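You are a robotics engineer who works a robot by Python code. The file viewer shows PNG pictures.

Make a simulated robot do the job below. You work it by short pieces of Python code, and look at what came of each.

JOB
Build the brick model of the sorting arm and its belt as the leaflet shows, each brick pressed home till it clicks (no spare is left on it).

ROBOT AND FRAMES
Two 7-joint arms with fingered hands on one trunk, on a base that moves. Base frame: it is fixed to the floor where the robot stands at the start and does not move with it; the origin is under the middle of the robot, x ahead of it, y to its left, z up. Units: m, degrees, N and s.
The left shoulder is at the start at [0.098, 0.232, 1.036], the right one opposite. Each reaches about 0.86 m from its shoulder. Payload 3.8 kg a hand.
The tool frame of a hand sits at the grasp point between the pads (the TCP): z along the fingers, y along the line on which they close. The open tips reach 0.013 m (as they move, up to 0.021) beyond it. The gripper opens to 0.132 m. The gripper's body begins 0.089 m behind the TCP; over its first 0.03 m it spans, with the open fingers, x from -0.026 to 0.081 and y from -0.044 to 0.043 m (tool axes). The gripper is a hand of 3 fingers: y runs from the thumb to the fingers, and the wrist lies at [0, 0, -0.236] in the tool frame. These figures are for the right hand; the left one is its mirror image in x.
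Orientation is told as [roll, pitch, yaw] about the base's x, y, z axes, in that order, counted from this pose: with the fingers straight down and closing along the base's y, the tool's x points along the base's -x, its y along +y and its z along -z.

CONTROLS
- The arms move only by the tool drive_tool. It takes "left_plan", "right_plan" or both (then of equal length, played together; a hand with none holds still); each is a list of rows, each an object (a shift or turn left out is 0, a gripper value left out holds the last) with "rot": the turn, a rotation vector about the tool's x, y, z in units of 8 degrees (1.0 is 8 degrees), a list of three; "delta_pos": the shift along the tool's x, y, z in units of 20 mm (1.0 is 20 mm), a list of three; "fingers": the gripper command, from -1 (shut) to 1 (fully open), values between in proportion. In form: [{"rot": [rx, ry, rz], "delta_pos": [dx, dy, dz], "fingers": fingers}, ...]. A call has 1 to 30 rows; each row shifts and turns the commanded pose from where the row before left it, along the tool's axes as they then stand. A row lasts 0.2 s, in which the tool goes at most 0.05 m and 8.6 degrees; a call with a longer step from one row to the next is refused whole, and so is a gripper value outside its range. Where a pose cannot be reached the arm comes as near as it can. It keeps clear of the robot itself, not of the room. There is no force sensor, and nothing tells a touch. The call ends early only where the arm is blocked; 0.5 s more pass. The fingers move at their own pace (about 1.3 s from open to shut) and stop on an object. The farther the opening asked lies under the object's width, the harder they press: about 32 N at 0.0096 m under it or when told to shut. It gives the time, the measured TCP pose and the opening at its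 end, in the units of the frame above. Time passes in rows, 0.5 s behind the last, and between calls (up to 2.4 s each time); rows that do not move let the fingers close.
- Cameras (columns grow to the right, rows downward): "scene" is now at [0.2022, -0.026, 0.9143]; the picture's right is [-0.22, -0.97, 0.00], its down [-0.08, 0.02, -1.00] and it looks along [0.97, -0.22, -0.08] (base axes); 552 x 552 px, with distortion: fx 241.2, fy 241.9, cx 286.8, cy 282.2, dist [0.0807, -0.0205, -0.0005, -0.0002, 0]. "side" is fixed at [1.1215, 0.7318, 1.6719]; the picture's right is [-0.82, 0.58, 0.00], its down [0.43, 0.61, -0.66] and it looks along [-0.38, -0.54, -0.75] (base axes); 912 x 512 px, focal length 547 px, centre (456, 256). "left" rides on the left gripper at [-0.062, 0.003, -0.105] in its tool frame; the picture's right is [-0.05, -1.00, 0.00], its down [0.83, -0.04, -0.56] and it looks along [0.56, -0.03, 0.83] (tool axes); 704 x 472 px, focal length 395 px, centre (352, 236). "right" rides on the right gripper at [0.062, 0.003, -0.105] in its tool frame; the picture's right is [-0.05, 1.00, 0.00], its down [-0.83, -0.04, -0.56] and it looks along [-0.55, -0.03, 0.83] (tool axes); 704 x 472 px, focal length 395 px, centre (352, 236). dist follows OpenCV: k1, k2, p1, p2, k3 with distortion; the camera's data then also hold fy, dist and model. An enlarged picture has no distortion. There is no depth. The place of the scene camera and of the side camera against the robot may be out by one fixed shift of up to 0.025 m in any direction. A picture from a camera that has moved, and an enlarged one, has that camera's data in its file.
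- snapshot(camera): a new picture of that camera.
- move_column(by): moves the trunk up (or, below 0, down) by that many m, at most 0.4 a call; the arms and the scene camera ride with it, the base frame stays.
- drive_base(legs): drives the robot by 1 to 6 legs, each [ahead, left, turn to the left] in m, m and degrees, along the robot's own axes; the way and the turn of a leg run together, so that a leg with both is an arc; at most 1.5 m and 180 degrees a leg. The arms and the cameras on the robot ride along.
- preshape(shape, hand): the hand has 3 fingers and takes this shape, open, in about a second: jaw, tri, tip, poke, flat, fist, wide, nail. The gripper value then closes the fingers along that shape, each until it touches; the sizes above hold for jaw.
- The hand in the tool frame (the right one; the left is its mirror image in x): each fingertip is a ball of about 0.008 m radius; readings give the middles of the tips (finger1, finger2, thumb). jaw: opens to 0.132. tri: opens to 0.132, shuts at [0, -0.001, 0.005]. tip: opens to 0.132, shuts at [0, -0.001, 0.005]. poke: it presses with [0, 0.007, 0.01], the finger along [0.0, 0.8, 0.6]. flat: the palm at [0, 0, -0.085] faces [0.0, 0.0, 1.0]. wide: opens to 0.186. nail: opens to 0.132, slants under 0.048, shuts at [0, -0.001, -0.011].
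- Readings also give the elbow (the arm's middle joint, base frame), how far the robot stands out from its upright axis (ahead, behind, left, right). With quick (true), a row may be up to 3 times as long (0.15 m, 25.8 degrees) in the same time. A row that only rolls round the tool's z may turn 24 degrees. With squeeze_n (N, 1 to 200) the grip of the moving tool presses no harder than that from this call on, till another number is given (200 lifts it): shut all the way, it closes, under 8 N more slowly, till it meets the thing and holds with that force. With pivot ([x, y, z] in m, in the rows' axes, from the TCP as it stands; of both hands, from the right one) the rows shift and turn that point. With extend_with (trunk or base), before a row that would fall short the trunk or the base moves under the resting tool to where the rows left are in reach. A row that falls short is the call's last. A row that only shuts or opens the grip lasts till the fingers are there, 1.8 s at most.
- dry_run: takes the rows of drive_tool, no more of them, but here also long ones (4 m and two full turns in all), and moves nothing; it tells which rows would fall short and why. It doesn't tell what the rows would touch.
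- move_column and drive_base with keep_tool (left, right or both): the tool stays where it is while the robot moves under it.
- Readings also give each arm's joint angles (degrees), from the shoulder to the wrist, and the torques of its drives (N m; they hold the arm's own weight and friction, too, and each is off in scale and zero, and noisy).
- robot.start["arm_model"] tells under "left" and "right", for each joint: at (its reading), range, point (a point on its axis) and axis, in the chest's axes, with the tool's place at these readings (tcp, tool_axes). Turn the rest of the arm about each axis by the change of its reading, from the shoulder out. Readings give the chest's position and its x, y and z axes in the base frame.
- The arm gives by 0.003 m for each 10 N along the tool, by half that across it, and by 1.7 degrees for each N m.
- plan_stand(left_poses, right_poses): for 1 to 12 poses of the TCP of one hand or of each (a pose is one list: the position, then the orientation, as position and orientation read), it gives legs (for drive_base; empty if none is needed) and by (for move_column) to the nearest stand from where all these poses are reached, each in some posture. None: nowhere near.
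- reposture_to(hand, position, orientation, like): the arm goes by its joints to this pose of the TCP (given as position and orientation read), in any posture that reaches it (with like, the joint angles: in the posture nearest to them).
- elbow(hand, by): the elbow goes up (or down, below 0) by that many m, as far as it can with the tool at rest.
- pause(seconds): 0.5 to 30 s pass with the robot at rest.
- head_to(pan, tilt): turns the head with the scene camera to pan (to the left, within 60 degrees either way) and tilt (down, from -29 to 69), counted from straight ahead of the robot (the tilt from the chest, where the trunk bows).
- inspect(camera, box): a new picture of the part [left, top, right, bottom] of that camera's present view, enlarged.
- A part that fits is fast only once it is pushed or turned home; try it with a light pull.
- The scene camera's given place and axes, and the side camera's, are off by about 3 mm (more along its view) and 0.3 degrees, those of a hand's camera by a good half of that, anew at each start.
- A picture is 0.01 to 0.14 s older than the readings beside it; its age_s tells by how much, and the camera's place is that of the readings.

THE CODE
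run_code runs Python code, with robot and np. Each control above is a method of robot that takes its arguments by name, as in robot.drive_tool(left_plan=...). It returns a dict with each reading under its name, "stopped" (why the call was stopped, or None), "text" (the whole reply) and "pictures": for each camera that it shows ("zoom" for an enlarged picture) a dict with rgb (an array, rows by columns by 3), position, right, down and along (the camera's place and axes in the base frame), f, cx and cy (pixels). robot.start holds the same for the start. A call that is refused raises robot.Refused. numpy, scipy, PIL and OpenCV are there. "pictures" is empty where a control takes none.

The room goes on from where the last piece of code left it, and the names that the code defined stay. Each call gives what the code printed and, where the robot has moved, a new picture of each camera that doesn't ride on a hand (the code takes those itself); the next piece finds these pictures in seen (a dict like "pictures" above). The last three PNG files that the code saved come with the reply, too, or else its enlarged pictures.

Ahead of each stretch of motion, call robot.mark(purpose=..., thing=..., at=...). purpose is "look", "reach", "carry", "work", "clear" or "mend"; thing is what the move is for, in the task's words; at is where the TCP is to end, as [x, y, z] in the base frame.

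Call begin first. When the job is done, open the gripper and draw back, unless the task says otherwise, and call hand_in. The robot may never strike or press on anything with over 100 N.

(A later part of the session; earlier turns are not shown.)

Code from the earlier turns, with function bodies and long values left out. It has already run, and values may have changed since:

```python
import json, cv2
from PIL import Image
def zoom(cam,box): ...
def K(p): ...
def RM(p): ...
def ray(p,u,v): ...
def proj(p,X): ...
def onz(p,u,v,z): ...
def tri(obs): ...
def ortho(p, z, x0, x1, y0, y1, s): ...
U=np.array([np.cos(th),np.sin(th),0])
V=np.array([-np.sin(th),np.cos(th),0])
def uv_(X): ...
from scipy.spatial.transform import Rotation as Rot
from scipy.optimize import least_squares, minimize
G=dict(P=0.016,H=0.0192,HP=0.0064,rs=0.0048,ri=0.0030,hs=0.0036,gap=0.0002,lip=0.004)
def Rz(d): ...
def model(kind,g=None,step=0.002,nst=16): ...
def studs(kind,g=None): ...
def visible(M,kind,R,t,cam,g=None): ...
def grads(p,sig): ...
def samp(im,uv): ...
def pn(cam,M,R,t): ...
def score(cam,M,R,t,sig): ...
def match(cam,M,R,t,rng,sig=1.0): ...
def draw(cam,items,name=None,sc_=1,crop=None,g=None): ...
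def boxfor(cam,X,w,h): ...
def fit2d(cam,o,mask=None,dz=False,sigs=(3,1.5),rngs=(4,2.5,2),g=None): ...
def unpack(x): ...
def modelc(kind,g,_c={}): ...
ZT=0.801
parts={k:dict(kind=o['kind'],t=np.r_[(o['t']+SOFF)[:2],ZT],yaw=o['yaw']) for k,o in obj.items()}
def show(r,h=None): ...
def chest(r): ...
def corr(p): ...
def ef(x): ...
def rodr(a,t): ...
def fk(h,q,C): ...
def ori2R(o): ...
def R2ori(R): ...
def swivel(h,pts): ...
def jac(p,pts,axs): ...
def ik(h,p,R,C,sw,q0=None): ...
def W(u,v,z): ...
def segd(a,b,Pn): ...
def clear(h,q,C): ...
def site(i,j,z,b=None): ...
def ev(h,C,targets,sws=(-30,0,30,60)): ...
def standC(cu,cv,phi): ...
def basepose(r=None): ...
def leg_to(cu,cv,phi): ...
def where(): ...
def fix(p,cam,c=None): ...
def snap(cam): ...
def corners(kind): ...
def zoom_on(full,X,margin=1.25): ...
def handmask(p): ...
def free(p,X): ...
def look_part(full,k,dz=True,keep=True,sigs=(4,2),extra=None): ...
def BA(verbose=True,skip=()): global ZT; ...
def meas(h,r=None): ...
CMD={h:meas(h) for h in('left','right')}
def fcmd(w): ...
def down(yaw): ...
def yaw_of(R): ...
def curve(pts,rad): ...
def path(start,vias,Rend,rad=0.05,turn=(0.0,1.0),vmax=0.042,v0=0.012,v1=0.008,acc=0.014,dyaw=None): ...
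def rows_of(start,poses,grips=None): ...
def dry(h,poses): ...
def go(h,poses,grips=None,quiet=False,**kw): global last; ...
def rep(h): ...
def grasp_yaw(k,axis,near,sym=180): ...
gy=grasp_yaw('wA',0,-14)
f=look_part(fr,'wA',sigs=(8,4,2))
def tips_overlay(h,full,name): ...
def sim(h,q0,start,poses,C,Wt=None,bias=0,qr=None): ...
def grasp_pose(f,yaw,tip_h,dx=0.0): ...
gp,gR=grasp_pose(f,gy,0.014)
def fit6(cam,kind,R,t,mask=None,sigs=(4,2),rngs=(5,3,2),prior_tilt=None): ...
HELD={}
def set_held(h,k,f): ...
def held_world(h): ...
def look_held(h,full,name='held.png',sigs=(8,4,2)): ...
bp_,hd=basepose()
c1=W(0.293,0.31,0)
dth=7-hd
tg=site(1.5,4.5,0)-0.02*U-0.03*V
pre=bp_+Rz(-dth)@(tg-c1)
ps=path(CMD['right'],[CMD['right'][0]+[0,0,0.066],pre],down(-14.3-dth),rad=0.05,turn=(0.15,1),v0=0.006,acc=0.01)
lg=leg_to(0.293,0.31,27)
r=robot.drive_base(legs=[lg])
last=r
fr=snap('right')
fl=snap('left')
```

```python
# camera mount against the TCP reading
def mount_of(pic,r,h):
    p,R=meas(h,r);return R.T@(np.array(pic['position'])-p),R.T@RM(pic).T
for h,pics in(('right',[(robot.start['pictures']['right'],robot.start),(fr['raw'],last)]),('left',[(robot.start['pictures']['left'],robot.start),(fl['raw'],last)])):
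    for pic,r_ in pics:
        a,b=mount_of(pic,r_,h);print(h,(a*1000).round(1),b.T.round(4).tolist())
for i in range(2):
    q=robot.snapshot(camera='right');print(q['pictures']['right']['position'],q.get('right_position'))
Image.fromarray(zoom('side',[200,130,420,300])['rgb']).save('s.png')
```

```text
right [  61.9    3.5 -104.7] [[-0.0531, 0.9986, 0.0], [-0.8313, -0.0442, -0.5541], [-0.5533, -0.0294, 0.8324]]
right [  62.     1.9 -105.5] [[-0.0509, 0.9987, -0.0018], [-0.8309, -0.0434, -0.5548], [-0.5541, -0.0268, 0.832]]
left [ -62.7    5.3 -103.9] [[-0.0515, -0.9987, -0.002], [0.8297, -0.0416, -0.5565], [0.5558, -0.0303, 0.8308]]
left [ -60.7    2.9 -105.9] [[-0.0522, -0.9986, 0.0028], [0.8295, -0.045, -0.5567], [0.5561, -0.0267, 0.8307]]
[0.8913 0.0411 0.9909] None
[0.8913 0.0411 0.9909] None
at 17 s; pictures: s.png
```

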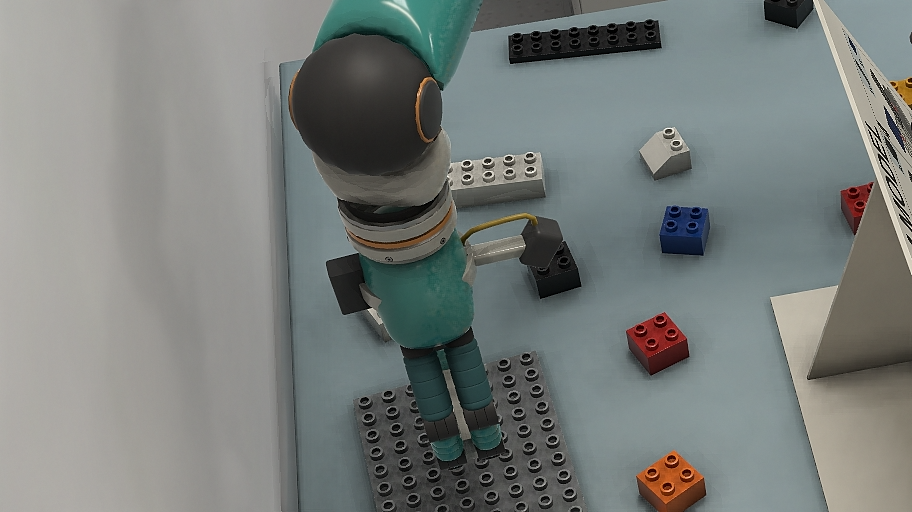

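```python
def orth(R):
    u_,_,vt=np.linalg.svd(np.array(R,float));return u_@vt
MNT={'right':(np.array([0.062,0.003,-0.105]),orth(np.array([[-0.052,0.9986,0],[-0.831,-0.0435,-0.555],[-0.5545,-0.0285,0.8317]]).T)),
     'left':(np.array([-0.062,0.003,-0.105]),orth(np.array([[-0.052,-0.9986,0],[0.831,-0.0435,-0.555],[0.5545,-0.0285,0.8317]]).T))}
EST={}
def tool(h):
    e=EST.get(h);return e[1] if e and e[0]==last['clock'] else meas(h)
_fix0=fix
def fixh(p,h):
    pt,Rt=tool(h);q=dict(p);q['position']=pt+Rt@MNT[h][0];q['right'],q['down'],q['along']=(Rt@MNT[h][1]).T
    return _fix0(q,h)
def snap(cam):
    p=robot.snapshot(camera=cam)['pictures'][cam]
    if cam=='side': return _fix0(p,cam)
    p1,R1_=meas(cam);R2=orth(RM(p).T)@MNT[cam][1].T;Rm=orth(R1_+R2);p2=np.array(p['position'])-Rm@MNT[cam][0]
    EST[cam]=(last['clock'],((p1+p2)/2,Rm));return fixh(p,cam)
def zoom_on(full,X,margin=1.25):
    uv=proj(full,X);H_,W_=full['rgb'].shape[:2];lo=np.maximum(uv.min(0),0);hi=np.minimum(uv.max(0),[W_,H_]);c=(lo+hi)/2
    w=max((hi-lo)[0]*margin,(hi-lo)[1]*margin*W_/H_,W_/6+1);w=min(w,W_);h=w*H_/W_
    l=np.clip(c[0]-w/2,0,W_-w);t=np.clip(c[1]-h/2,0,H_-h);z=zoom(full['cam'],[int(l),int(t),int(l+w),int(t+h)])
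    return _fix0(z,'side') if full['cam']=='side' else fixh(z,full['cam'])
def held_world(h):
    p,R=tool(h);o=HELD[h];return R@o['R'],p+R@o['t']
def look_held(h,full,name='held.png',sigs=(8,4,2)):
    o=HELD[h];R,t=held_world(h);z=zoom_on(full,corners(o['kind'])@R.T+t,1.2)
    f=fit6(z,o['kind'],R,t,mask=lambda X:free(z,X),sigs=sigs)
    p,Rt=tool(h);o['R']=Rt.T@f['R'];o['t']=Rt.T@(f['t']-p);o['pic']=z;o['q']=(f['rms'],f['frac'])
    e=o['R'][:,2]
    print('held',o['k'],'in tool mm',(o['t']*1000).round(1),'lean deg',np.degrees(e[:2]).round(2),'yaw',round(np.degrees(np.arctan2(o['R'][1,0],o['R'][0,0])),2),'rms %.2f frac %.2f'%(f['rms'],f['frac']))
    return draw(z,[(o['kind'],f['R'],f['t'])],name)
H_B,H_P=0.0192,0.0064
def loc(i,j,nb,np_,rot=0): return (Rz(rot),np.array([(i-4.5)*0.016,(j-3.5)*0.016,nb*H_B+np_*H_P]))
SITE={'wA':loc(1.5,4.5,0,1),'wB':loc(1.5,2.5,0,1),'k3':loc(7.5,6.5,0,1),'k2':loc(7.5,3.5,0,1),'k1':loc(7.5,0.5,0,1),
 'kp':loc(7.5,3.5,1,1,90),'bp':loc(1.5,3.5,1,1),'blue':loc(7.5,6.5,1,2),'green':loc(7.5,3.5,1,2),'red':loc(7.5,0.5,1,2),
 'k4':loc(7.5,3.5,2,2),'wC':loc(1.5,3.5,1,2),'s2':loc(0.5,3.5,2,2,180),'o1':loc(2.5,3.5,2,2),'yellow':loc(7.5,3.5,3,2),'w22':loc(2.5,3.5,3,2),
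 'w82':loc(4.5,3.5,4,2),'o2':loc(2.5,3.5,5,2),'k5':loc(5.5,3.5,5,2),'s1':loc(7.5,3.5,5,2,0),'base':(np.eye(3),np.zeros(3))}
PLACED=['base'];ASM=dict(R=Rz(parts['base']['yaw']-180),t=parts['base']['t'].copy())
def blocked(X,campos,kind,R,t,grow=-0.0002,top=0.0):
    """True where the sight line from X to the camera passes through the part's box"""
    nx,ny,ty=kind;h=(G['HP'] if ty=='p' else G['H'])+top
    planes=[((1,0,0),nx*.008-.00025),((-1,0,0),nx*.008-.00025),((0,1,0),ny*.008-.00025),((0,-1,0),ny*.008-.00025),((0,0,1),h),((0,0,-1),0.0005)]
    if ty=='s':
        n=np.array([G['H']-G['lip'],0,.016]);n/=np.linalg.norm(n);planes.append((n,n[2]*h))
    a=(X-t)@R;d=(campos-t)@R-a;lo=np.zeros(len(X));hi=np.ones(len(X))
    for n,c in planes:
        n=np.array(n,float);num=c+grow-a@n;den=d@n;den=np.where(abs(den)<1e-12,1e-12,den);s=num/den
        hi=np.where(den>0,np.minimum(hi,s),hi);lo=np.where(den<0,np.maximum(lo,s),lo)
    return hi>lo+1e-6
def asm_samples(cam,Rb,tb,names=None,occl=(),near=None,hand=True):
    out=[];own=[];names=names or PLACED
    poses={k:(Rb@SITE[k][0],tb+Rb@SITE[k][1]) for k in PLACED}
    for k in names:
        kind=parts[k]['kind'];R,t=poses[k];M=model(kind);M=M[visible(M,kind,R,t,cam)];X=M[:,:3]@R.T+t
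        ok=free(cam,X) if hand else np.ones(len(X),bool)
        for k2 in PLACED:
            if k2!=k: ok&=~blocked(X,cam['position'],parts[k2]['kind'],*poses[k2])
        for kd,R2,t2 in occl: ok&=~blocked(X,cam['position'],kd,R2,t2,grow=0.0012,top=0.004)
        M=M[ok].copy();Rs,ts=SITE[k];M[:,:3]=M[:,:3]@Rs.T+ts;M[:,3:6]=M[:,3:6]@Rs.T;out.append(M);own+=[k]*len(M)
    M=np.vstack(out);own=np.array(own)
    if near is not None:
        m=np.linalg.norm(M[:,:3]-near[0],axis=1)<near[1];M=M[m];own=own[m]
    return M,own
def drawM(cam,sets,name=None):
    im=cam['rgb'].copy()
    for (M,R,t),col in zip(sets,[(255,0,255),(255,255,0),(0,255,0)]):
        for u,v in proj(cam,M[:,:3]@R.T+t): cv2.circle(im,(int((u-0.5)*16),int((v-0.5)*16)),11,col,-1,cv2.LINE_AA,4)
    if name: Image.fromarray(im).save(name)
    return im
def fitM(cam,M,R,t,c,sigs=(4,2),rngs=(4,2.5,2),tilt_sd=0.3,grid=0):
    def P_(x):
        R2=R@Rot.from_rotvec(np.radians(x[3:])).as_matrix();return R2,t+R@c-R2@c+R@x[:3]*1e-3
    x=np.zeros(6)
    if grid:
        g=np.arange(-grid,grid+.01,0.75);x[:2]=max(((a,b) for a in g for b in g),key=lambda ab:score(cam,M[::2],*P_(np.r_[ab,0,0,0,0]),2))
    for s in sigs:
        idx=[0,1,2,5]
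        def g(y):
            xx=x.copy();xx[idx]=y;return -score(cam,M,*P_(xx),s)+2e-4*y[2]**2
        x[idx]=minimize(g,x[idx],method='Nelder-Mead',options=dict(initial_simplex=x[idx]+np.vstack([np.zeros(4),np.eye(4)*0.6]),xatol=0.02,fatol=1e-4)).x
    for r in rngs:
        q,n,w=match(cam,M,*P_(x),r)
        def f(x):
            R2,t2=P_(x);return w*((proj(cam,M[:,:3]@R2.T+t2)-q)*n).sum(1)
        def rho(x):
            e=f(x);return np.r_[np.sign(e)*0.8*np.sqrt(np.log1p((e/0.8)**2)),x[3:5]/tilt_sd*1.0]
        x=least_squares(rho,x).x
    e=f(x);return P_(x)+(x,float(np.median(abs(e[w>0]))),float((w>0).mean()))
def look_asm(h,full,k,name='asm.png',radius=0.075,grid=3,names=None):
    Rb,tb=ASM['R'],ASM['t'];occ=[(HELD[h]['kind'],)+held_world(h)] if h in HELD else []
    near=(SITE[k][1],radius)
    M,_=asm_samples(full,Rb,tb,names,occl=occ,near=near);z=zoom_on(full,M[:,:3]@Rb.T+tb,1.03)
    M,_=asm_samples(z,Rb,tb,names,occl=occ,near=near)
    R,t,x,rms,fr_=fitM(z,M,Rb,tb,SITE[k][1],sigs=(2,),grid=grid)
    M,own=asm_samples(z,R,t,names,occl=occ,near=near)
    R,t,x2,rms,fr_=fitM(z,M,R,t,SITE[k][1],sigs=(),rngs=(2.5,2))
    print('model: shift',(x+x2).round(2),'n',len(M),'rms %.2f frac %.2f'%(rms,fr_))
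    sets=[(M,R,t)]
    if occ:
        Mh=model(occ[0][0]);sets.append((Mh[visible(Mh,*occ[0],z)],)+occ[0][1:])
    drawM(z,sets,name)
    return dict(R=R,t=t,pic=z,rms=rms,frac=fr_)
def symrot(kind): return [0,90,180,270] if kind[0]==kind[1] and kind[2]!='s' else ([0] if kind[2]=='s' else [0,180])
def offset(h,A,k=None):
    """held part against its site, in the baseplate's axes"""
    k=k or HELD[h]['k'];R,t=held_world(h);Rs=A['R']@SITE[k][0];ts=A['t']+A['R']@SITE[k][1]
    Rs=min((Rs@Rz(a) for a in symrot(HELD[h]['kind'])),key=lambda Q:Rot.from_matrix(R@Q.T).magnitude())
    d=A['R'].T@(t-ts)*1000;e=A['R'].T@np.degrees(Rot.from_matrix(R@Rs.T).as_rotvec())
    return d,e,Rs,ts
fr=snap('right');look_held('right',fr,None);A=look_asm('right',fr,'wA',radius=0.11)
print(A['t'],[a.round(2) for a in offset('right',A)[:2]])
```

```text
held wA in tool mm [ 0.7 -2.7 17. ] lean deg [0.16 0.24] yaw -90.11 rms 0.45 frac 0.97
model: shift [ 3.45 -1.1   1.63  0.05 -0.05 -0.01] n 1280 rms 0.25 frac 0.98
[ 0.94916926 -0.00137146  0.80250357] [array([ 26.25, -20.81,  60.02]), array([ 0.3 , -0.25,  0.39])]
at 17 s; pictures: asm.png
```

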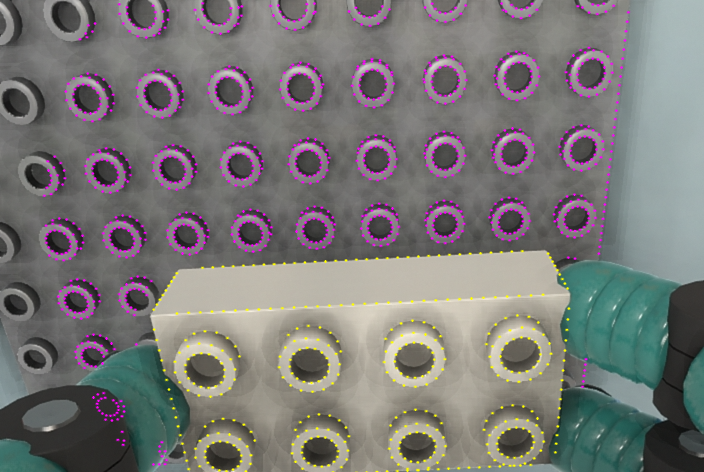

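```python
def aim(h,A,dz,k=None,level=1.0):
    """commanded pose that puts the held part dz over its seat"""
    d,e,Rs,ts=offset(h,A,k);R,t=held_world(h);p,Rt=tool(h)
    ev=np.radians(e*[level,level,1]);dR=Rot.from_rotvec(-(A['R']@ev)).as_matrix()
    p2=ts+A['R'][:,2]*dz-dR@(t-p)
    return CMD[h][0]+(p2-p),dR@CMD[h][1]
ASM.update(R=A['R'],t=A['t'])
p2,R2=aim('right',A,0.008)
ps=path(CMD['right'],[p2+[0,0,0.025],p2],R2,rad=0.03,turn=(0,0.7),v1=0.004,acc=0.008)
robot.mark(purpose='carry',thing='white 2x4 brick',at=list(map(float,p2)))
go('right',ps)
fr=snap('right');look_held('right',fr,None,sigs=(2,));A=look_asm('right',fr,'wA')
print(A['t'],[a.round(2) for a in offset('right',A)[:2]])
```

```text
t 18.6 stopped None | pos [0.9764 0.0455 0.8342] err mm [-1.7  1.5  0.6] rot err [ 0.22  0.25 -0.11] width 0.0567
   q [76.7, 43.3, -70.1, 63.5, 82.8, -80.2, -32.9] swivel -1 leaflet clearance 0.075 chest z 1.1799 tips [[0.0121, 0.0351, 0.0057], [-0.0115, 0.0352, 0.0047], [0.0006, -0.0391, 0.0036]]
held wA in tool mm [ 0.7 -2.7 16.9] lean deg [0.23 0.38] yaw -90.05 rms 0.41 frac 0.97
model: shift [-1.18 -0.29 -0.62 -0.08 -0.05 -0.01] n 958 rms 0.26 frac 0.90
[ 9.49170244e-01 -1.53047635e-04  8.01942116e-01] [array([-0.55, -1.03,  8.61]), array([-0.14,  0.01, -0.18])]
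at 19 s; pictures: scene, side, asm.png
```

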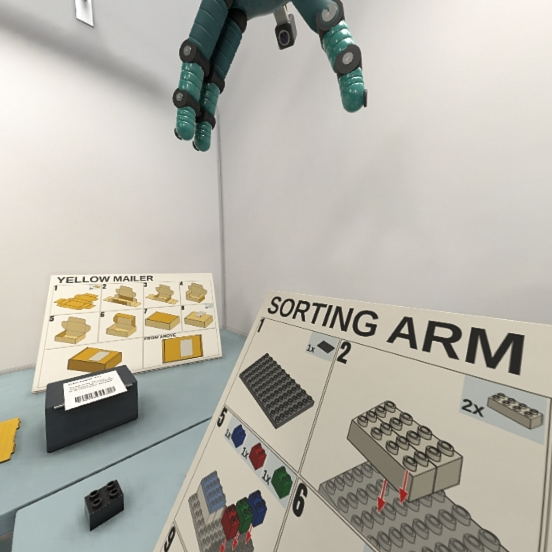

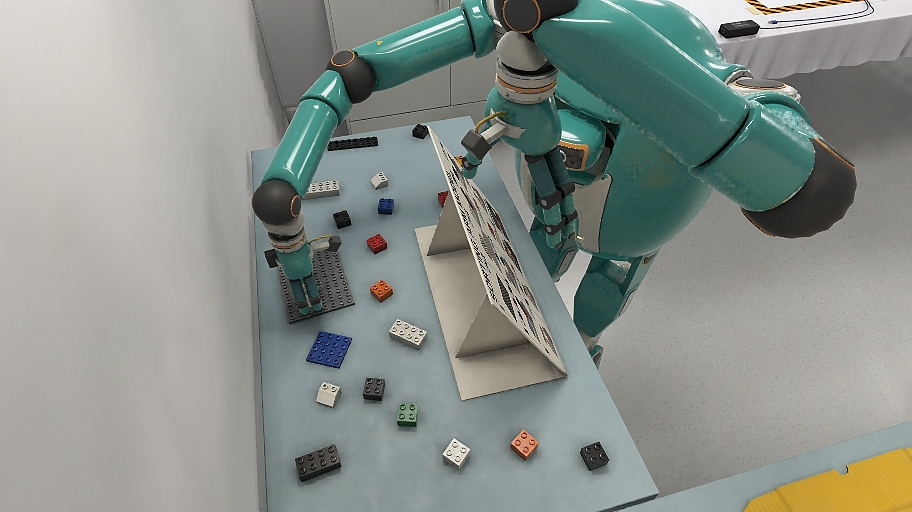

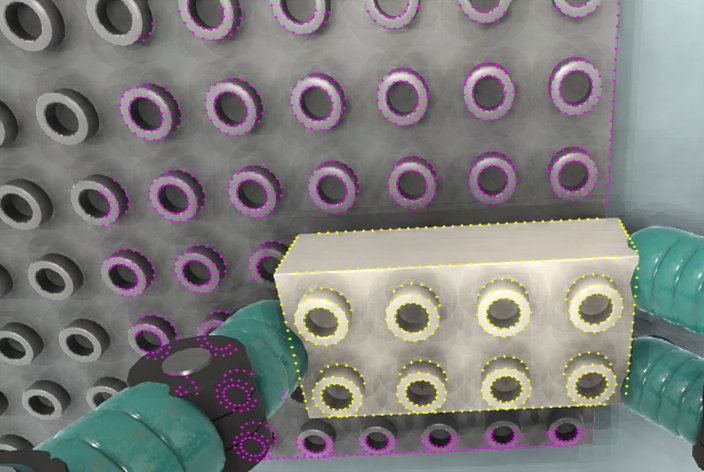

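```python
def lower(h,A,dz_end,dz_mid=0.0055,step=0.002,level=1.0):
    p1,R1_=aim(h,A,dz_mid,level=level);n=max(1,int(np.ceil((dz_mid-dz_end)/step)))
    return [(p1,R1_)]+[(p1-A['R'][:,2]*(dz_mid-dz_end)*s,R1_) for s in np.linspace(0,1,n+1)[1:]]
def status(h,k=None,name='asm.png',grid=0,**kw):
    global fr,A
    fr=snap(h);look_held(h,fr,None,sigs=(3,));A=look_asm(h,fr,k or HELD[h]['k'],name,grid=grid,**kw)
    d,e=offset(h,A)[:2];print('OFFSET mm',d.round(2),'deg',e.round(2),'| base at',A['t'].round(4),'torques',last[h+'_joint torques']);return d,e
ASM.update(R=A['R'],t=A['t']);print(last['right_joint torques'])
ps=lower('right',A,0.0)
robot.mark(purpose='work',thing='white 2x4 brick',at=list(map(float,ps[-1][0])))
go('right',ps);status('right',grid=1.5)
```

```text
[17.3, 5.4, 5.51, 1.06, -0.07, 0.1, 0.14]
t 19.6 stopped None | pos [0.9789 0.044  0.8281] err mm [0.  0.8 3.1] rot err [-0.25 -0.    0.11] width 0.0567
   q [76.4, 42.6, -70.4, 62.5, 82.2, -79.7, -33.6] swivel -1 leaflet clearance 0.071 chest z 1.1804 tips [[0.0121, 0.0351, 0.0057], [-0.0115, 0.0352, 0.0047], [0.0006, -0.0391, 0.0036]]
held wA in tool mm [ 0.8 -2.8 16.5] lean deg [-0.01  0.35] yaw -89.87 rms 0.30 frac 0.97
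model: shift [ 0.62  0.95 -0.24  0.06  0.02 -0.05] n 991 rms 0.25 frac 0.90
OFFSET mm [0.02 0.22 3.37] deg [-0.01 -0.31  0.1 ] | base at [ 0.9499 -0.001   0.8017] torques [14.44, 3.98, 4.16, 0.95, -0.07, 0.33, 0.1]
at 20 s; pictures: scene, side, asm.png
```

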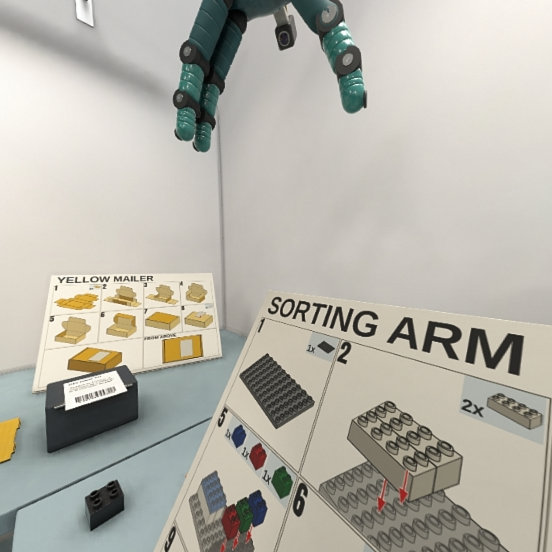

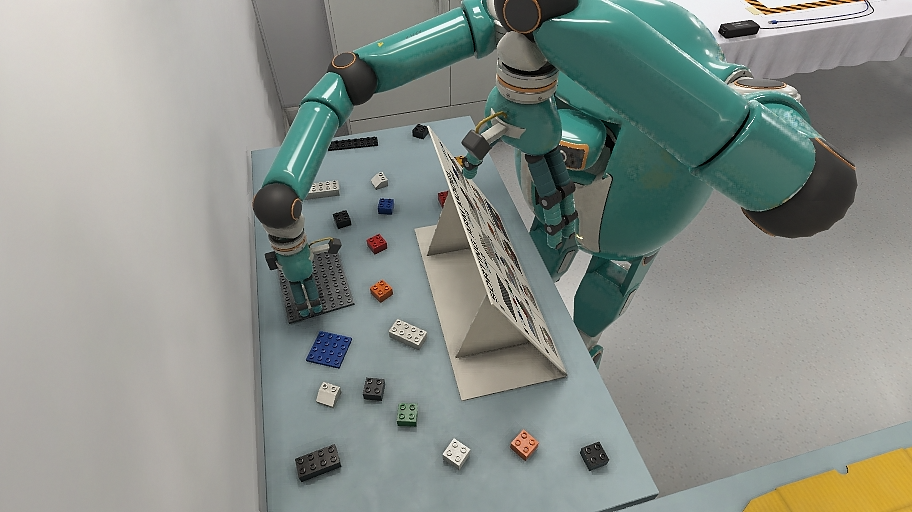

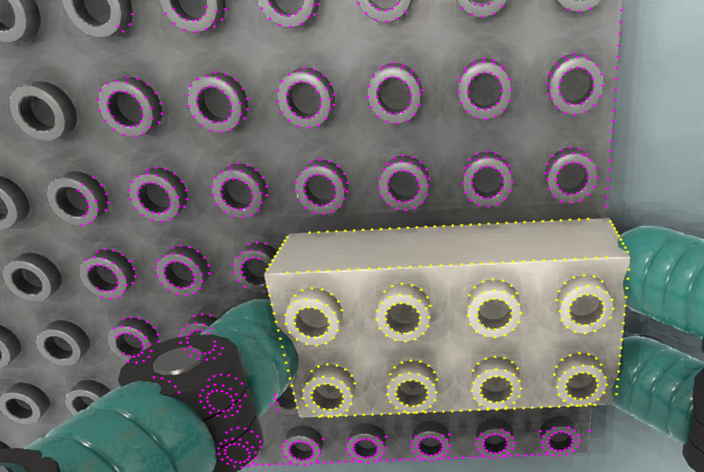

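```python
def push(h,d,n=3):
    p,R=CMD[h];return [(p+np.array([0,0,-d*s]),R) for s in np.linspace(0,1,n+1)[1:]]
go('right',push('right',0.005));status('right')
```

```text
t 20.4 stopped None | pos [0.9794 0.043  0.8273] err mm [ 0.5 -0.2  7.3] rot err [-0.18 -0.12 -0.09] width 0.0572
   q [76.3, 42.4, -70.3, 62.0, 82.1, -79.5, -33.8] swivel -1 leaflet clearance 0.072 chest z 1.1809 tips [[0.0121, 0.0351, 0.0057], [-0.0115, 0.0352, 0.0047], [-0.0001, -0.0386, 0.0033]]
held wA in tool mm [ 0.9 -3.  16. ] lean deg [-0.43  0.27] yaw -89.9 rms 0.29 frac 0.97
model: shift [ 0.98  3.2  -1.01  0.69 -0.79 -1.15] n 1009 rms 0.62 frac 0.59
OFFSET mm [ 0.62 -1.1   4.86] deg [-0.85  0.6   1.05] | base at [ 0.9512 -0.0014  0.8014] torques [9.91, 2.11, 2.23, 0.78, -0.1, 0.99, 0.08]
at 20 s; pictures: scene, side, asm.png
```

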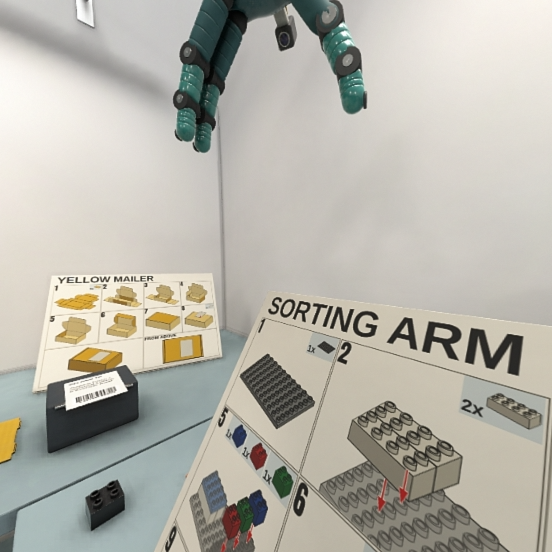

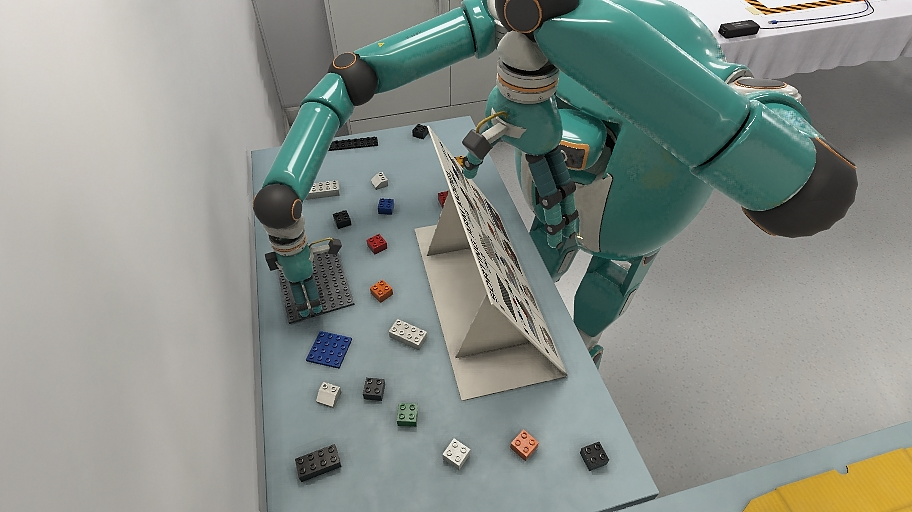

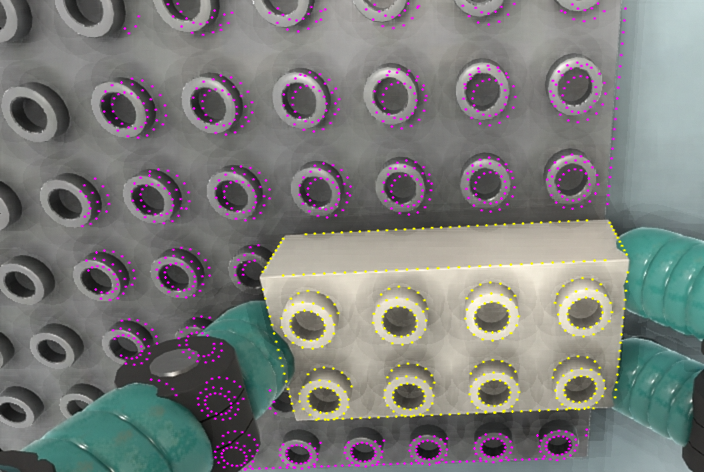

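```python
def status(h,k=None,name='asm.png',grid=3.75,**kw):
    global fr,A
    fr=snap(h);look_held(h,fr,None,sigs=(4,2));A=look_asm(h,fr,k or HELD[h]['k'],name,grid=grid,**kw)
    d,e=offset(h,A)[:2];print('OFFSET mm',d.round(2),'deg',e.round(2),'| base at',A['t'].round(4),'yaw %.2f'%np.degrees(np.arctan2(A['R'][1,0],A['R'][0,0])));return d,e
TAU0={'right':np.array([17.3,5.4,5.51,1.06,-0.07,0.1,0.14])}
def force(h):
    p,R,pts,axs=fk(h,last[h+'_joint angles'],chest(last));J=jac(p,pts,axs)[:3]
    F=np.linalg.lstsq(J.T,np.array(last[h+'_joint torques'])-TAU0[h],rcond=None)[0];print('force on the world N',F.round(1));return F
status('right');force('right')
```

```text
held wA in tool mm [ 0.9 -3.  16. ] lean deg [-0.44  0.27] yaw -89.9 rms 0.45 frac 0.96
model: shift [ 1.5   1.82  0.83  0.19  0.03 -0.2 ] n 989 rms 0.26 frac 0.90
OFFSET mm [0.01 0.23 2.98] deg [-0.36 -0.21  0.09] | base at [ 0.9504 -0.002   0.8027] yaw -104.56
force on the world N [  2.8   2.4 -16.1]
at 20 s; pictures: asm.png
```

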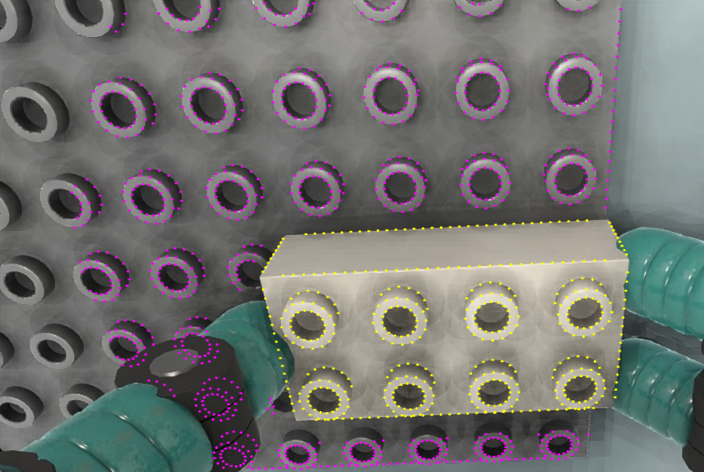

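```python
go('right',push('right',0.006));status('right');force('right')
```

```text
t 21.2 stopped None | pos [0.9792 0.0431 0.8238] err mm [ 0.3 -0.1  9.8] rot err [-0.18 -0.12 -0.09] width 0.0568
   q [76.0, 42.1, -70.3, 61.8, 81.8, -79.2, -33.9] swivel -1 leaflet clearance 0.070 chest z 1.1808 tips [[0.0121, 0.0351, 0.0057], [-0.0124, 0.0344, 0.0049], [-0.0001, -0.0386, 0.0033]]
held wA in tool mm [ 0.8 -3.4 15.5] lean deg [0.28 0.14] yaw -89.84 rms 0.48 frac 0.97
model: shift [ 1.1   1.22  0.82  0.11  0.06 -0.17] n 1013 rms 0.25 frac 0.90
OFFSET mm [ 0.06  0.29 -0.09] deg [ 0.37 -0.08  0.03] | base at [ 0.95   -0.0014  0.8027] yaw -104.53
force on the world N [  2.3   1.8 -20.3]
at 21 s; pictures: scene, side, asm.png
```

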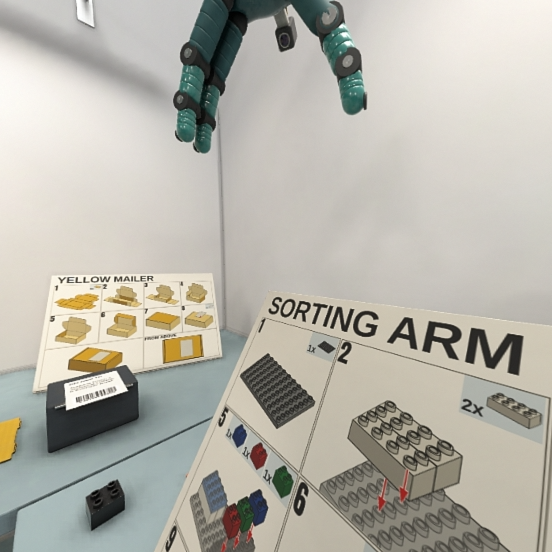

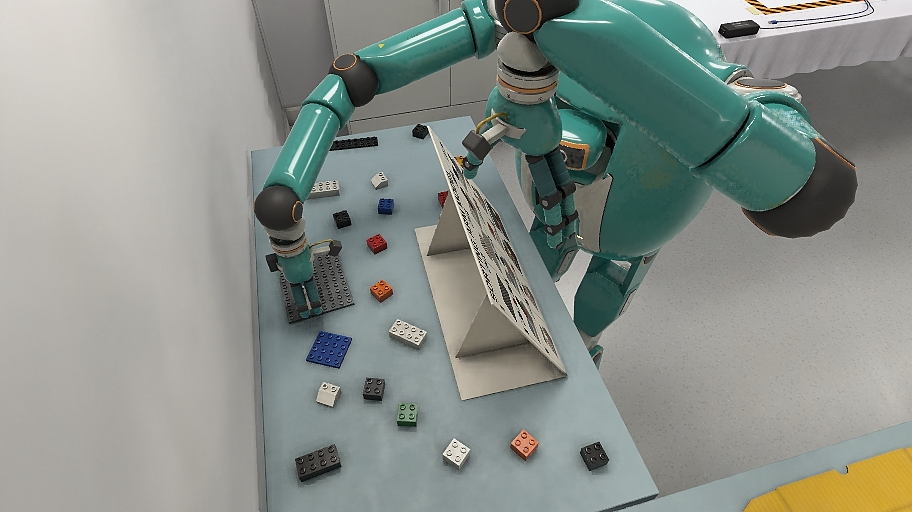

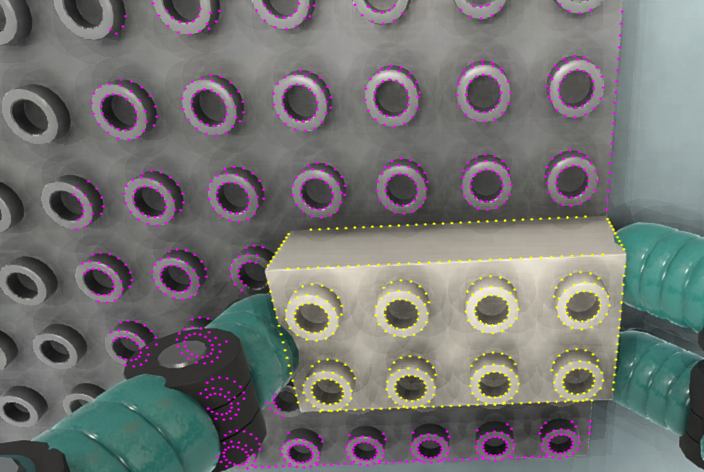

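```python
sdp=snap('side');z=zoom_on(sdp,meas('right')[0]+np.array([[.03,.03,0],[-.03,-.03,0]]))
Image.fromarray(z['rgb'][100:420,250:700]).resize((1350,960),Image.LANCZOS).save('s.png')
tips_overlay('right',fr,'tips.png')
gy=grasp_yaw('wB',0,-14);print(gy,uv_(parts['wB']['t']))
```

```text
2.0207144238130894 [0.938 0.164 0.801]
at 21 s; pictures: s.png, tips.png
```

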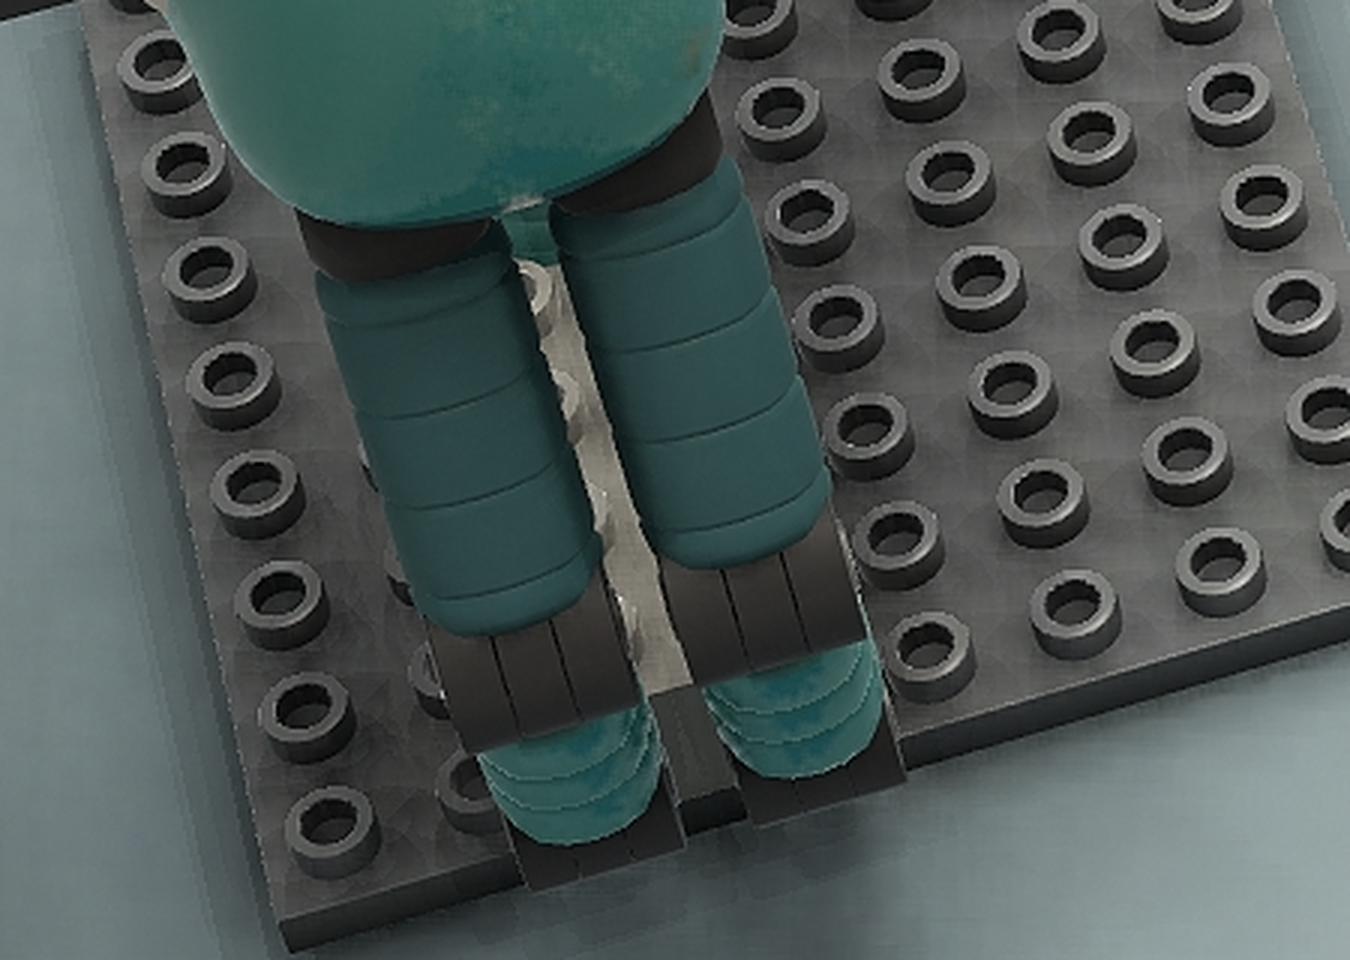

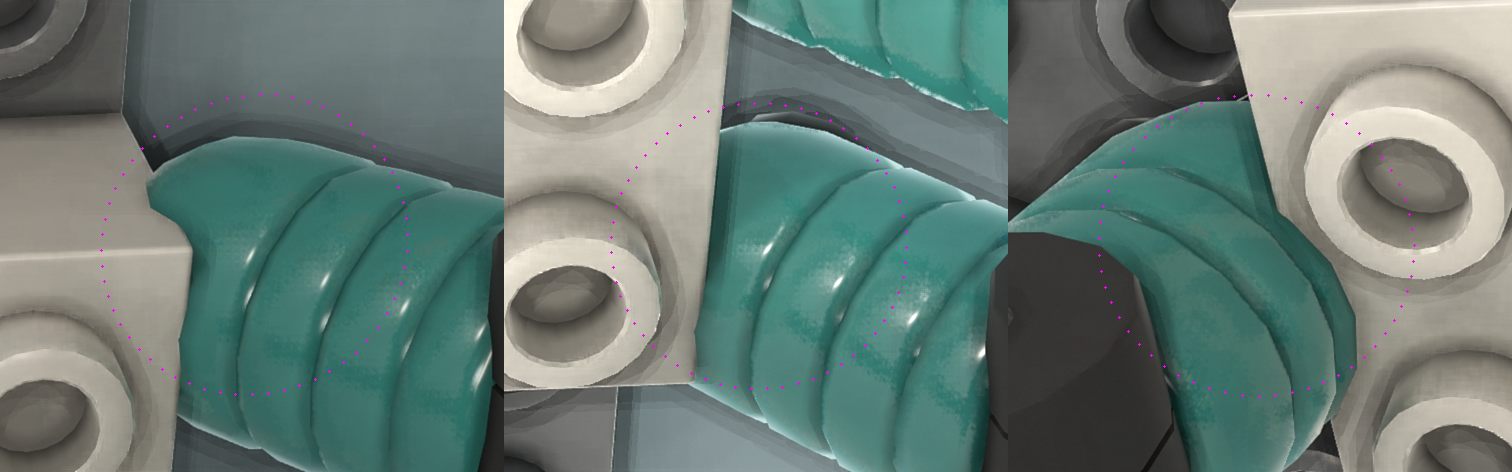

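```python
def release(h,w,unload=None,keep=0.001):
    """take the press off, open; returns poses and grips"""
    p,R=CMD[h];u=(tool(h)[0][2]-p[2]-keep) if unload is None else unload
    ps=[(p+[0,0,u*s],R) for s in (0.5,1)]
    return ps+[ps[-1]],[None,None,fcmd(w)]
def done(h):
    k=HELD.pop(h)['k'];PLACED.append(k);ASM.update(R=Rz(np.degrees(np.arctan2(A['R'][1,0],A['R'][0,0]))),t=A['t'].copy())
def leave(h,w):
    ps,gs=release(h,w);k=HELD[h]['k']
    robot.mark(purpose='clear',thing=NAME[k],at=list(map(float,ps[-1][0])));go(h,ps,gs,quiet=True);done(h)
NAME=dict(wA='white 2x4 brick',wB='white 2x4 brick',wC='white 2x4 brick',k1='black 2x2 brick',k2='black 2x2 brick',k3='black 2x2 brick',k4='black 2x2 brick',k5='black 2x2 brick',kp='black 2x8 plate',bp='blue 4x4 plate',blue='blue 2x2 brick',red='red 2x2 brick',green='green 2x2 brick',o1='orange 2x2 brick',o2='orange 2x2 brick',yellow='yellow 2x2 brick',w22='white 2x2 brick',w82='white 2x8 brick',s1='white slope brick',s2='white slope brick')
def see_part(h,k,name='z.png'):
    global fr
    fr=snap(h);o=parts[k];z=zoom_on(fr,corners(o['kind'])@Rz(o['yaw']).T+o['t'],1.35)
    M=model(o['kind']);R=Rz(o['yaw']);t=o['t']+[0,0,0.001];M=M[visible(M,o['kind'],R,t,z)];M=M[free(z,M[:,:3]@R.T+t)]
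    R2,t2,x,rms,fr_=fitM(z,M,R,t,np.array([0,0,0.015]),sigs=(4,2),grid=5.25,tilt_sd=0.03)
    f=dict(kind=o['kind'],t=t2,yaw=o['yaw']+x[5]);print('seen',k,((t2-o['t'])*1000).round(1),'yaw %.2f rms %.2f frac %.2f'%(x[5],rms,fr_))
    drawM(z,[(M,R2,t2)],name);return f
ps,gs=release('right',0.088)
hov=parts['wB']['t']+[0,0,0.06];up=ps[-1][0].copy();up[2]=ZT+0.075
p2=path(ps[-1],[up,hov+[0,0,0.015],hov],down(gy),rad=[0.025,0.04],turn=(0.15,0.95),v0=0.008,acc=0.012)
robot.mark(purpose='clear',thing=NAME['wA'],at=list(map(float,ps[-1][0])))
go('right',ps,gs);done('right')
robot.mark(purpose='reach',thing=NAME['wB'],at=list(map(float,hov)))
go('right',p2)
f=see_part('right','wB')
```

```text
t 23.8 stopped None | pos [0.9796 0.0444 0.8244] err mm [0.7 1.2 0.9] rot err [-0.08 -0.15  0.21] width 0.0857
   q [75.8, 42.6, -70.2, 62.8, 81.7, -79.2, -33.4] swivel -1 leaflet clearance 0.071 chest z 1.1794 tips [[0.0118, 0.0519, 0.0052], [-0.0119, 0.0522, 0.0042], [0.0007, -0.0536, 0.0043]]
t 26.2 stopped None | pos [ 0.9365 -0.1686  0.8598] err mm [-0.8 -1.9 -1. ] rot err [ 0.2   0.01 -0.22] width 0.0875
   q [66.2, 71.7, -65.8, 77.3, 89.4, -77.5, -65.0] swivel 7 leaflet clearance 0.167 chest z 1.1793 tips [[0.0118, 0.0519, 0.0052], [-0.0119, 0.0522, 0.0042], [0.0002, -0.0525, 0.0052]]
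seen wB [-0.5 -2.5  0.8] yaw 0.05 rms 0.49 frac 0.97
at 26 s; pictures: scene, side, z.png
```

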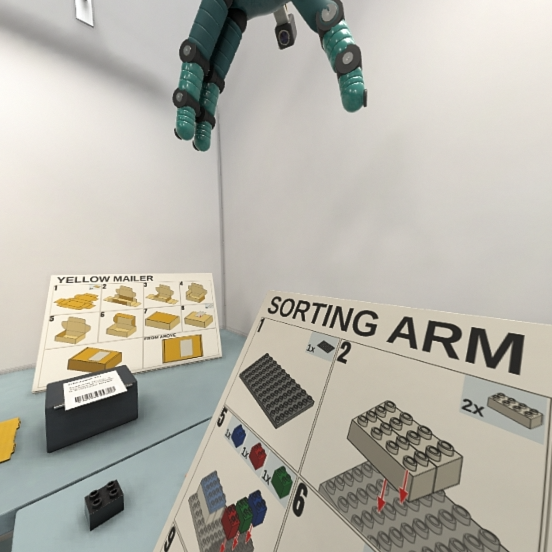

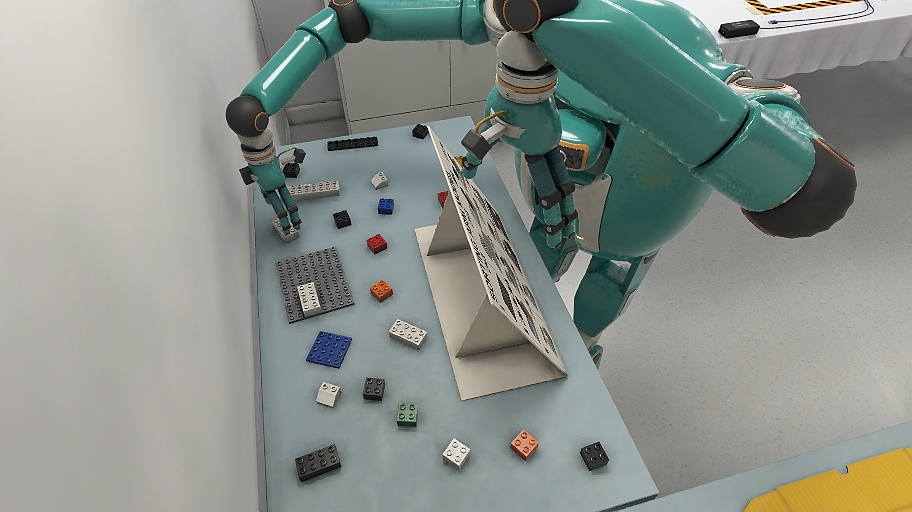

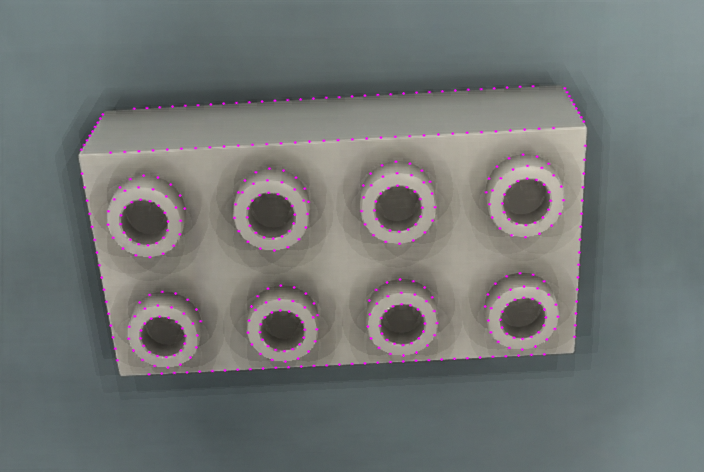

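```python
def grab(h,k,f,yaw,tip_h=0.0137,dx=0.0,squeeze=None,dy=0.0012):
    global fr
    p,R=tool(h);Rg=down(yaw);pg=f['t']+[0,0,tip_h+0.005]+Rg@[dx,dy,0]
    pc=CMD[h][0]+pg-p;Rc=orth(Rg@R.T@CMD[h][1])
    ps=path(CMD[h],[pc+[0,0,0.018],pc],Rc,rad=0.02,v1=0.004,acc=0.008,turn=(0,0.5))
    robot.mark(purpose='reach',thing=NAME[k],at=list(map(float,pg)))
    go(h,ps+[ps[-1]],[None]*len(ps)+[-1],**({'squeeze_n':squeeze} if squeeze else {}))
    HELD[h]=dict(k=k,kind=f['kind'],R=Rg.T@Rz(f['yaw']),t=np.array([-dx,-0.0027,tip_h+0.005]))
    fr=snap(h);look_held(h,fr)
def carry_plan(h,toolyaw,dz=0.008,side=(0,0),lift=None,vias=(),**kw):
    o=HELD[h];k=o['k'];Rs=ASM['R']@SITE[k][0];ts=ASM['t']+ASM['R']@(SITE[k][1]+[side[0],side[1],dz])
    Rt=min((Rs@Rz(a)@o['R'].T for a in symrot(o['kind'])),key=lambda Q:abs((yaw_of(Q)-toolyaw+180)%360-180))
    pt=ts-Rt@o['t'];top=max(SITE[q][1][2]+(0.0064 if parts[q]['kind'][2]=='p' else 0.0192) for q in PLACED)+0.0045
    zc=lift or max(ZT+max(top,0.024)+0.018+o['t'][2]+0.008,pt[2]+0.02)
    p0=CMD[h][0];dy=(yaw_of(Rt)-yaw_of(CMD[h][1])+180)%360-180
    if abs(yaw_of(CMD[h][1])+dy-toolyaw)>180: dy-=360*np.sign(yaw_of(CMD[h][1])+dy-toolyaw)
    a=dict(rad=0.028,turn=(0.12,0.85),v0=0.006,v1=0.004,acc=0.011,dyaw=dy);a.update(kw)
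    return path(CMD[h],[np.r_[p0[:2],zc]]+list(vias)+[np.r_[pt[:2],zc],pt],Rt,**a)
def check(h,ps,C=None,q0=None):
    C=C or chest(last);qs=sim(h,last[h+'_joint angles'] if q0 is None else q0,CMD[h],ps,C)
    cl=[clear(h,q,C) for q in qs];sw=[swivel(h,fk(h,q,C)[2]) for q in qs]
    print(len(ps),'rows; min clearance %.3f; swivel'%min(cl),np.round(sw[::3]+sw[-1:]),'end q',qs[-1].round(0))
    r=robot.dry_run(**{h+'_plan':rows_of(CMD[h],ps)[:30]});txt=r['text'].split('\n')[0];print(txt)
    return min(cl),txt.startswith('every row')
def carry(h,ps,minclear=0.03):
    c,ok=check(h,ps);assert ok and c>minclear
    robot.mark(purpose='carry',thing=NAME[HELD[h]['k']],at=list(map(float,ps[-1][0])))
    go(h,ps);TAU0[h]=np.array(last[h+'_joint torques']);return status(h,grid=4.5)
grab('right','wB',f,gy+f['yaw']-parts['wB']['yaw'])
assert 0.054<last['right_width']<0.062
carry('right',carry_plan('right',-14,side=(0,-0.003)))
```

```text
t 28.9 stopped None | pos [ 0.9358 -0.1658  0.8217] err mm [-1.   1.3  0.2] rot err [-0.01 -0.22  0.04] width 0.057
   q [63.3, 68.8, -66.6, 75.0, 87.1, -73.9, -65.5] swivel 8 leaflet clearance 0.161 chest z 1.1793 tips [[0.0127, 0.0364, 0.0049], [-0.0115, 0.0362, 0.005], [-0.0005, -0.0394, 0.0043]]
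held wB in tool mm [-0.2 -2.9 19.3] lean deg [ 0.36 -0.01] yaw 89.96 rms 0.48 frac 0.94
10 rows; min clearance 0.087; swivel [ 8.  4. -1. -1. -1.] end q [ 75.  47. -69.  75.  81. -81. -25.]
every row is in reach
t 31.5 stopped None | pos [0.9435 0.0529 0.8342] err mm [-0.8  0.3 -2.2] rot err [0.15 0.11 0.37] width 0.0567
   q [74.9, 47.1, -69.8, 75.3, 81.5, -80.8, -25.5] swivel -1 leaflet clearance 0.088 chest z 1.179 tips [[0.0119, 0.0352, 0.0058], [-0.0117, 0.0352, 0.0052], [-0.0005, -0.0394, 0.0043]]
held wB in tool mm [-0.2 -2.6 18.9] lean deg [0.23 0.17] yaw 89.91 rms 0.45 frac 0.97
model: shift [-0.05  0.24 -0.47  0.06  0.01  0.12] n 1300 rms 0.25 frac 0.93
OFFSET mm [ 0.08 -3.82  6.89] deg [-0.31 -0.08  0.32] | base at [ 0.9503 -0.0014  0.8022] yaw -104.41
at 31 s; pictures: scene, side, held.png, asm.png
```

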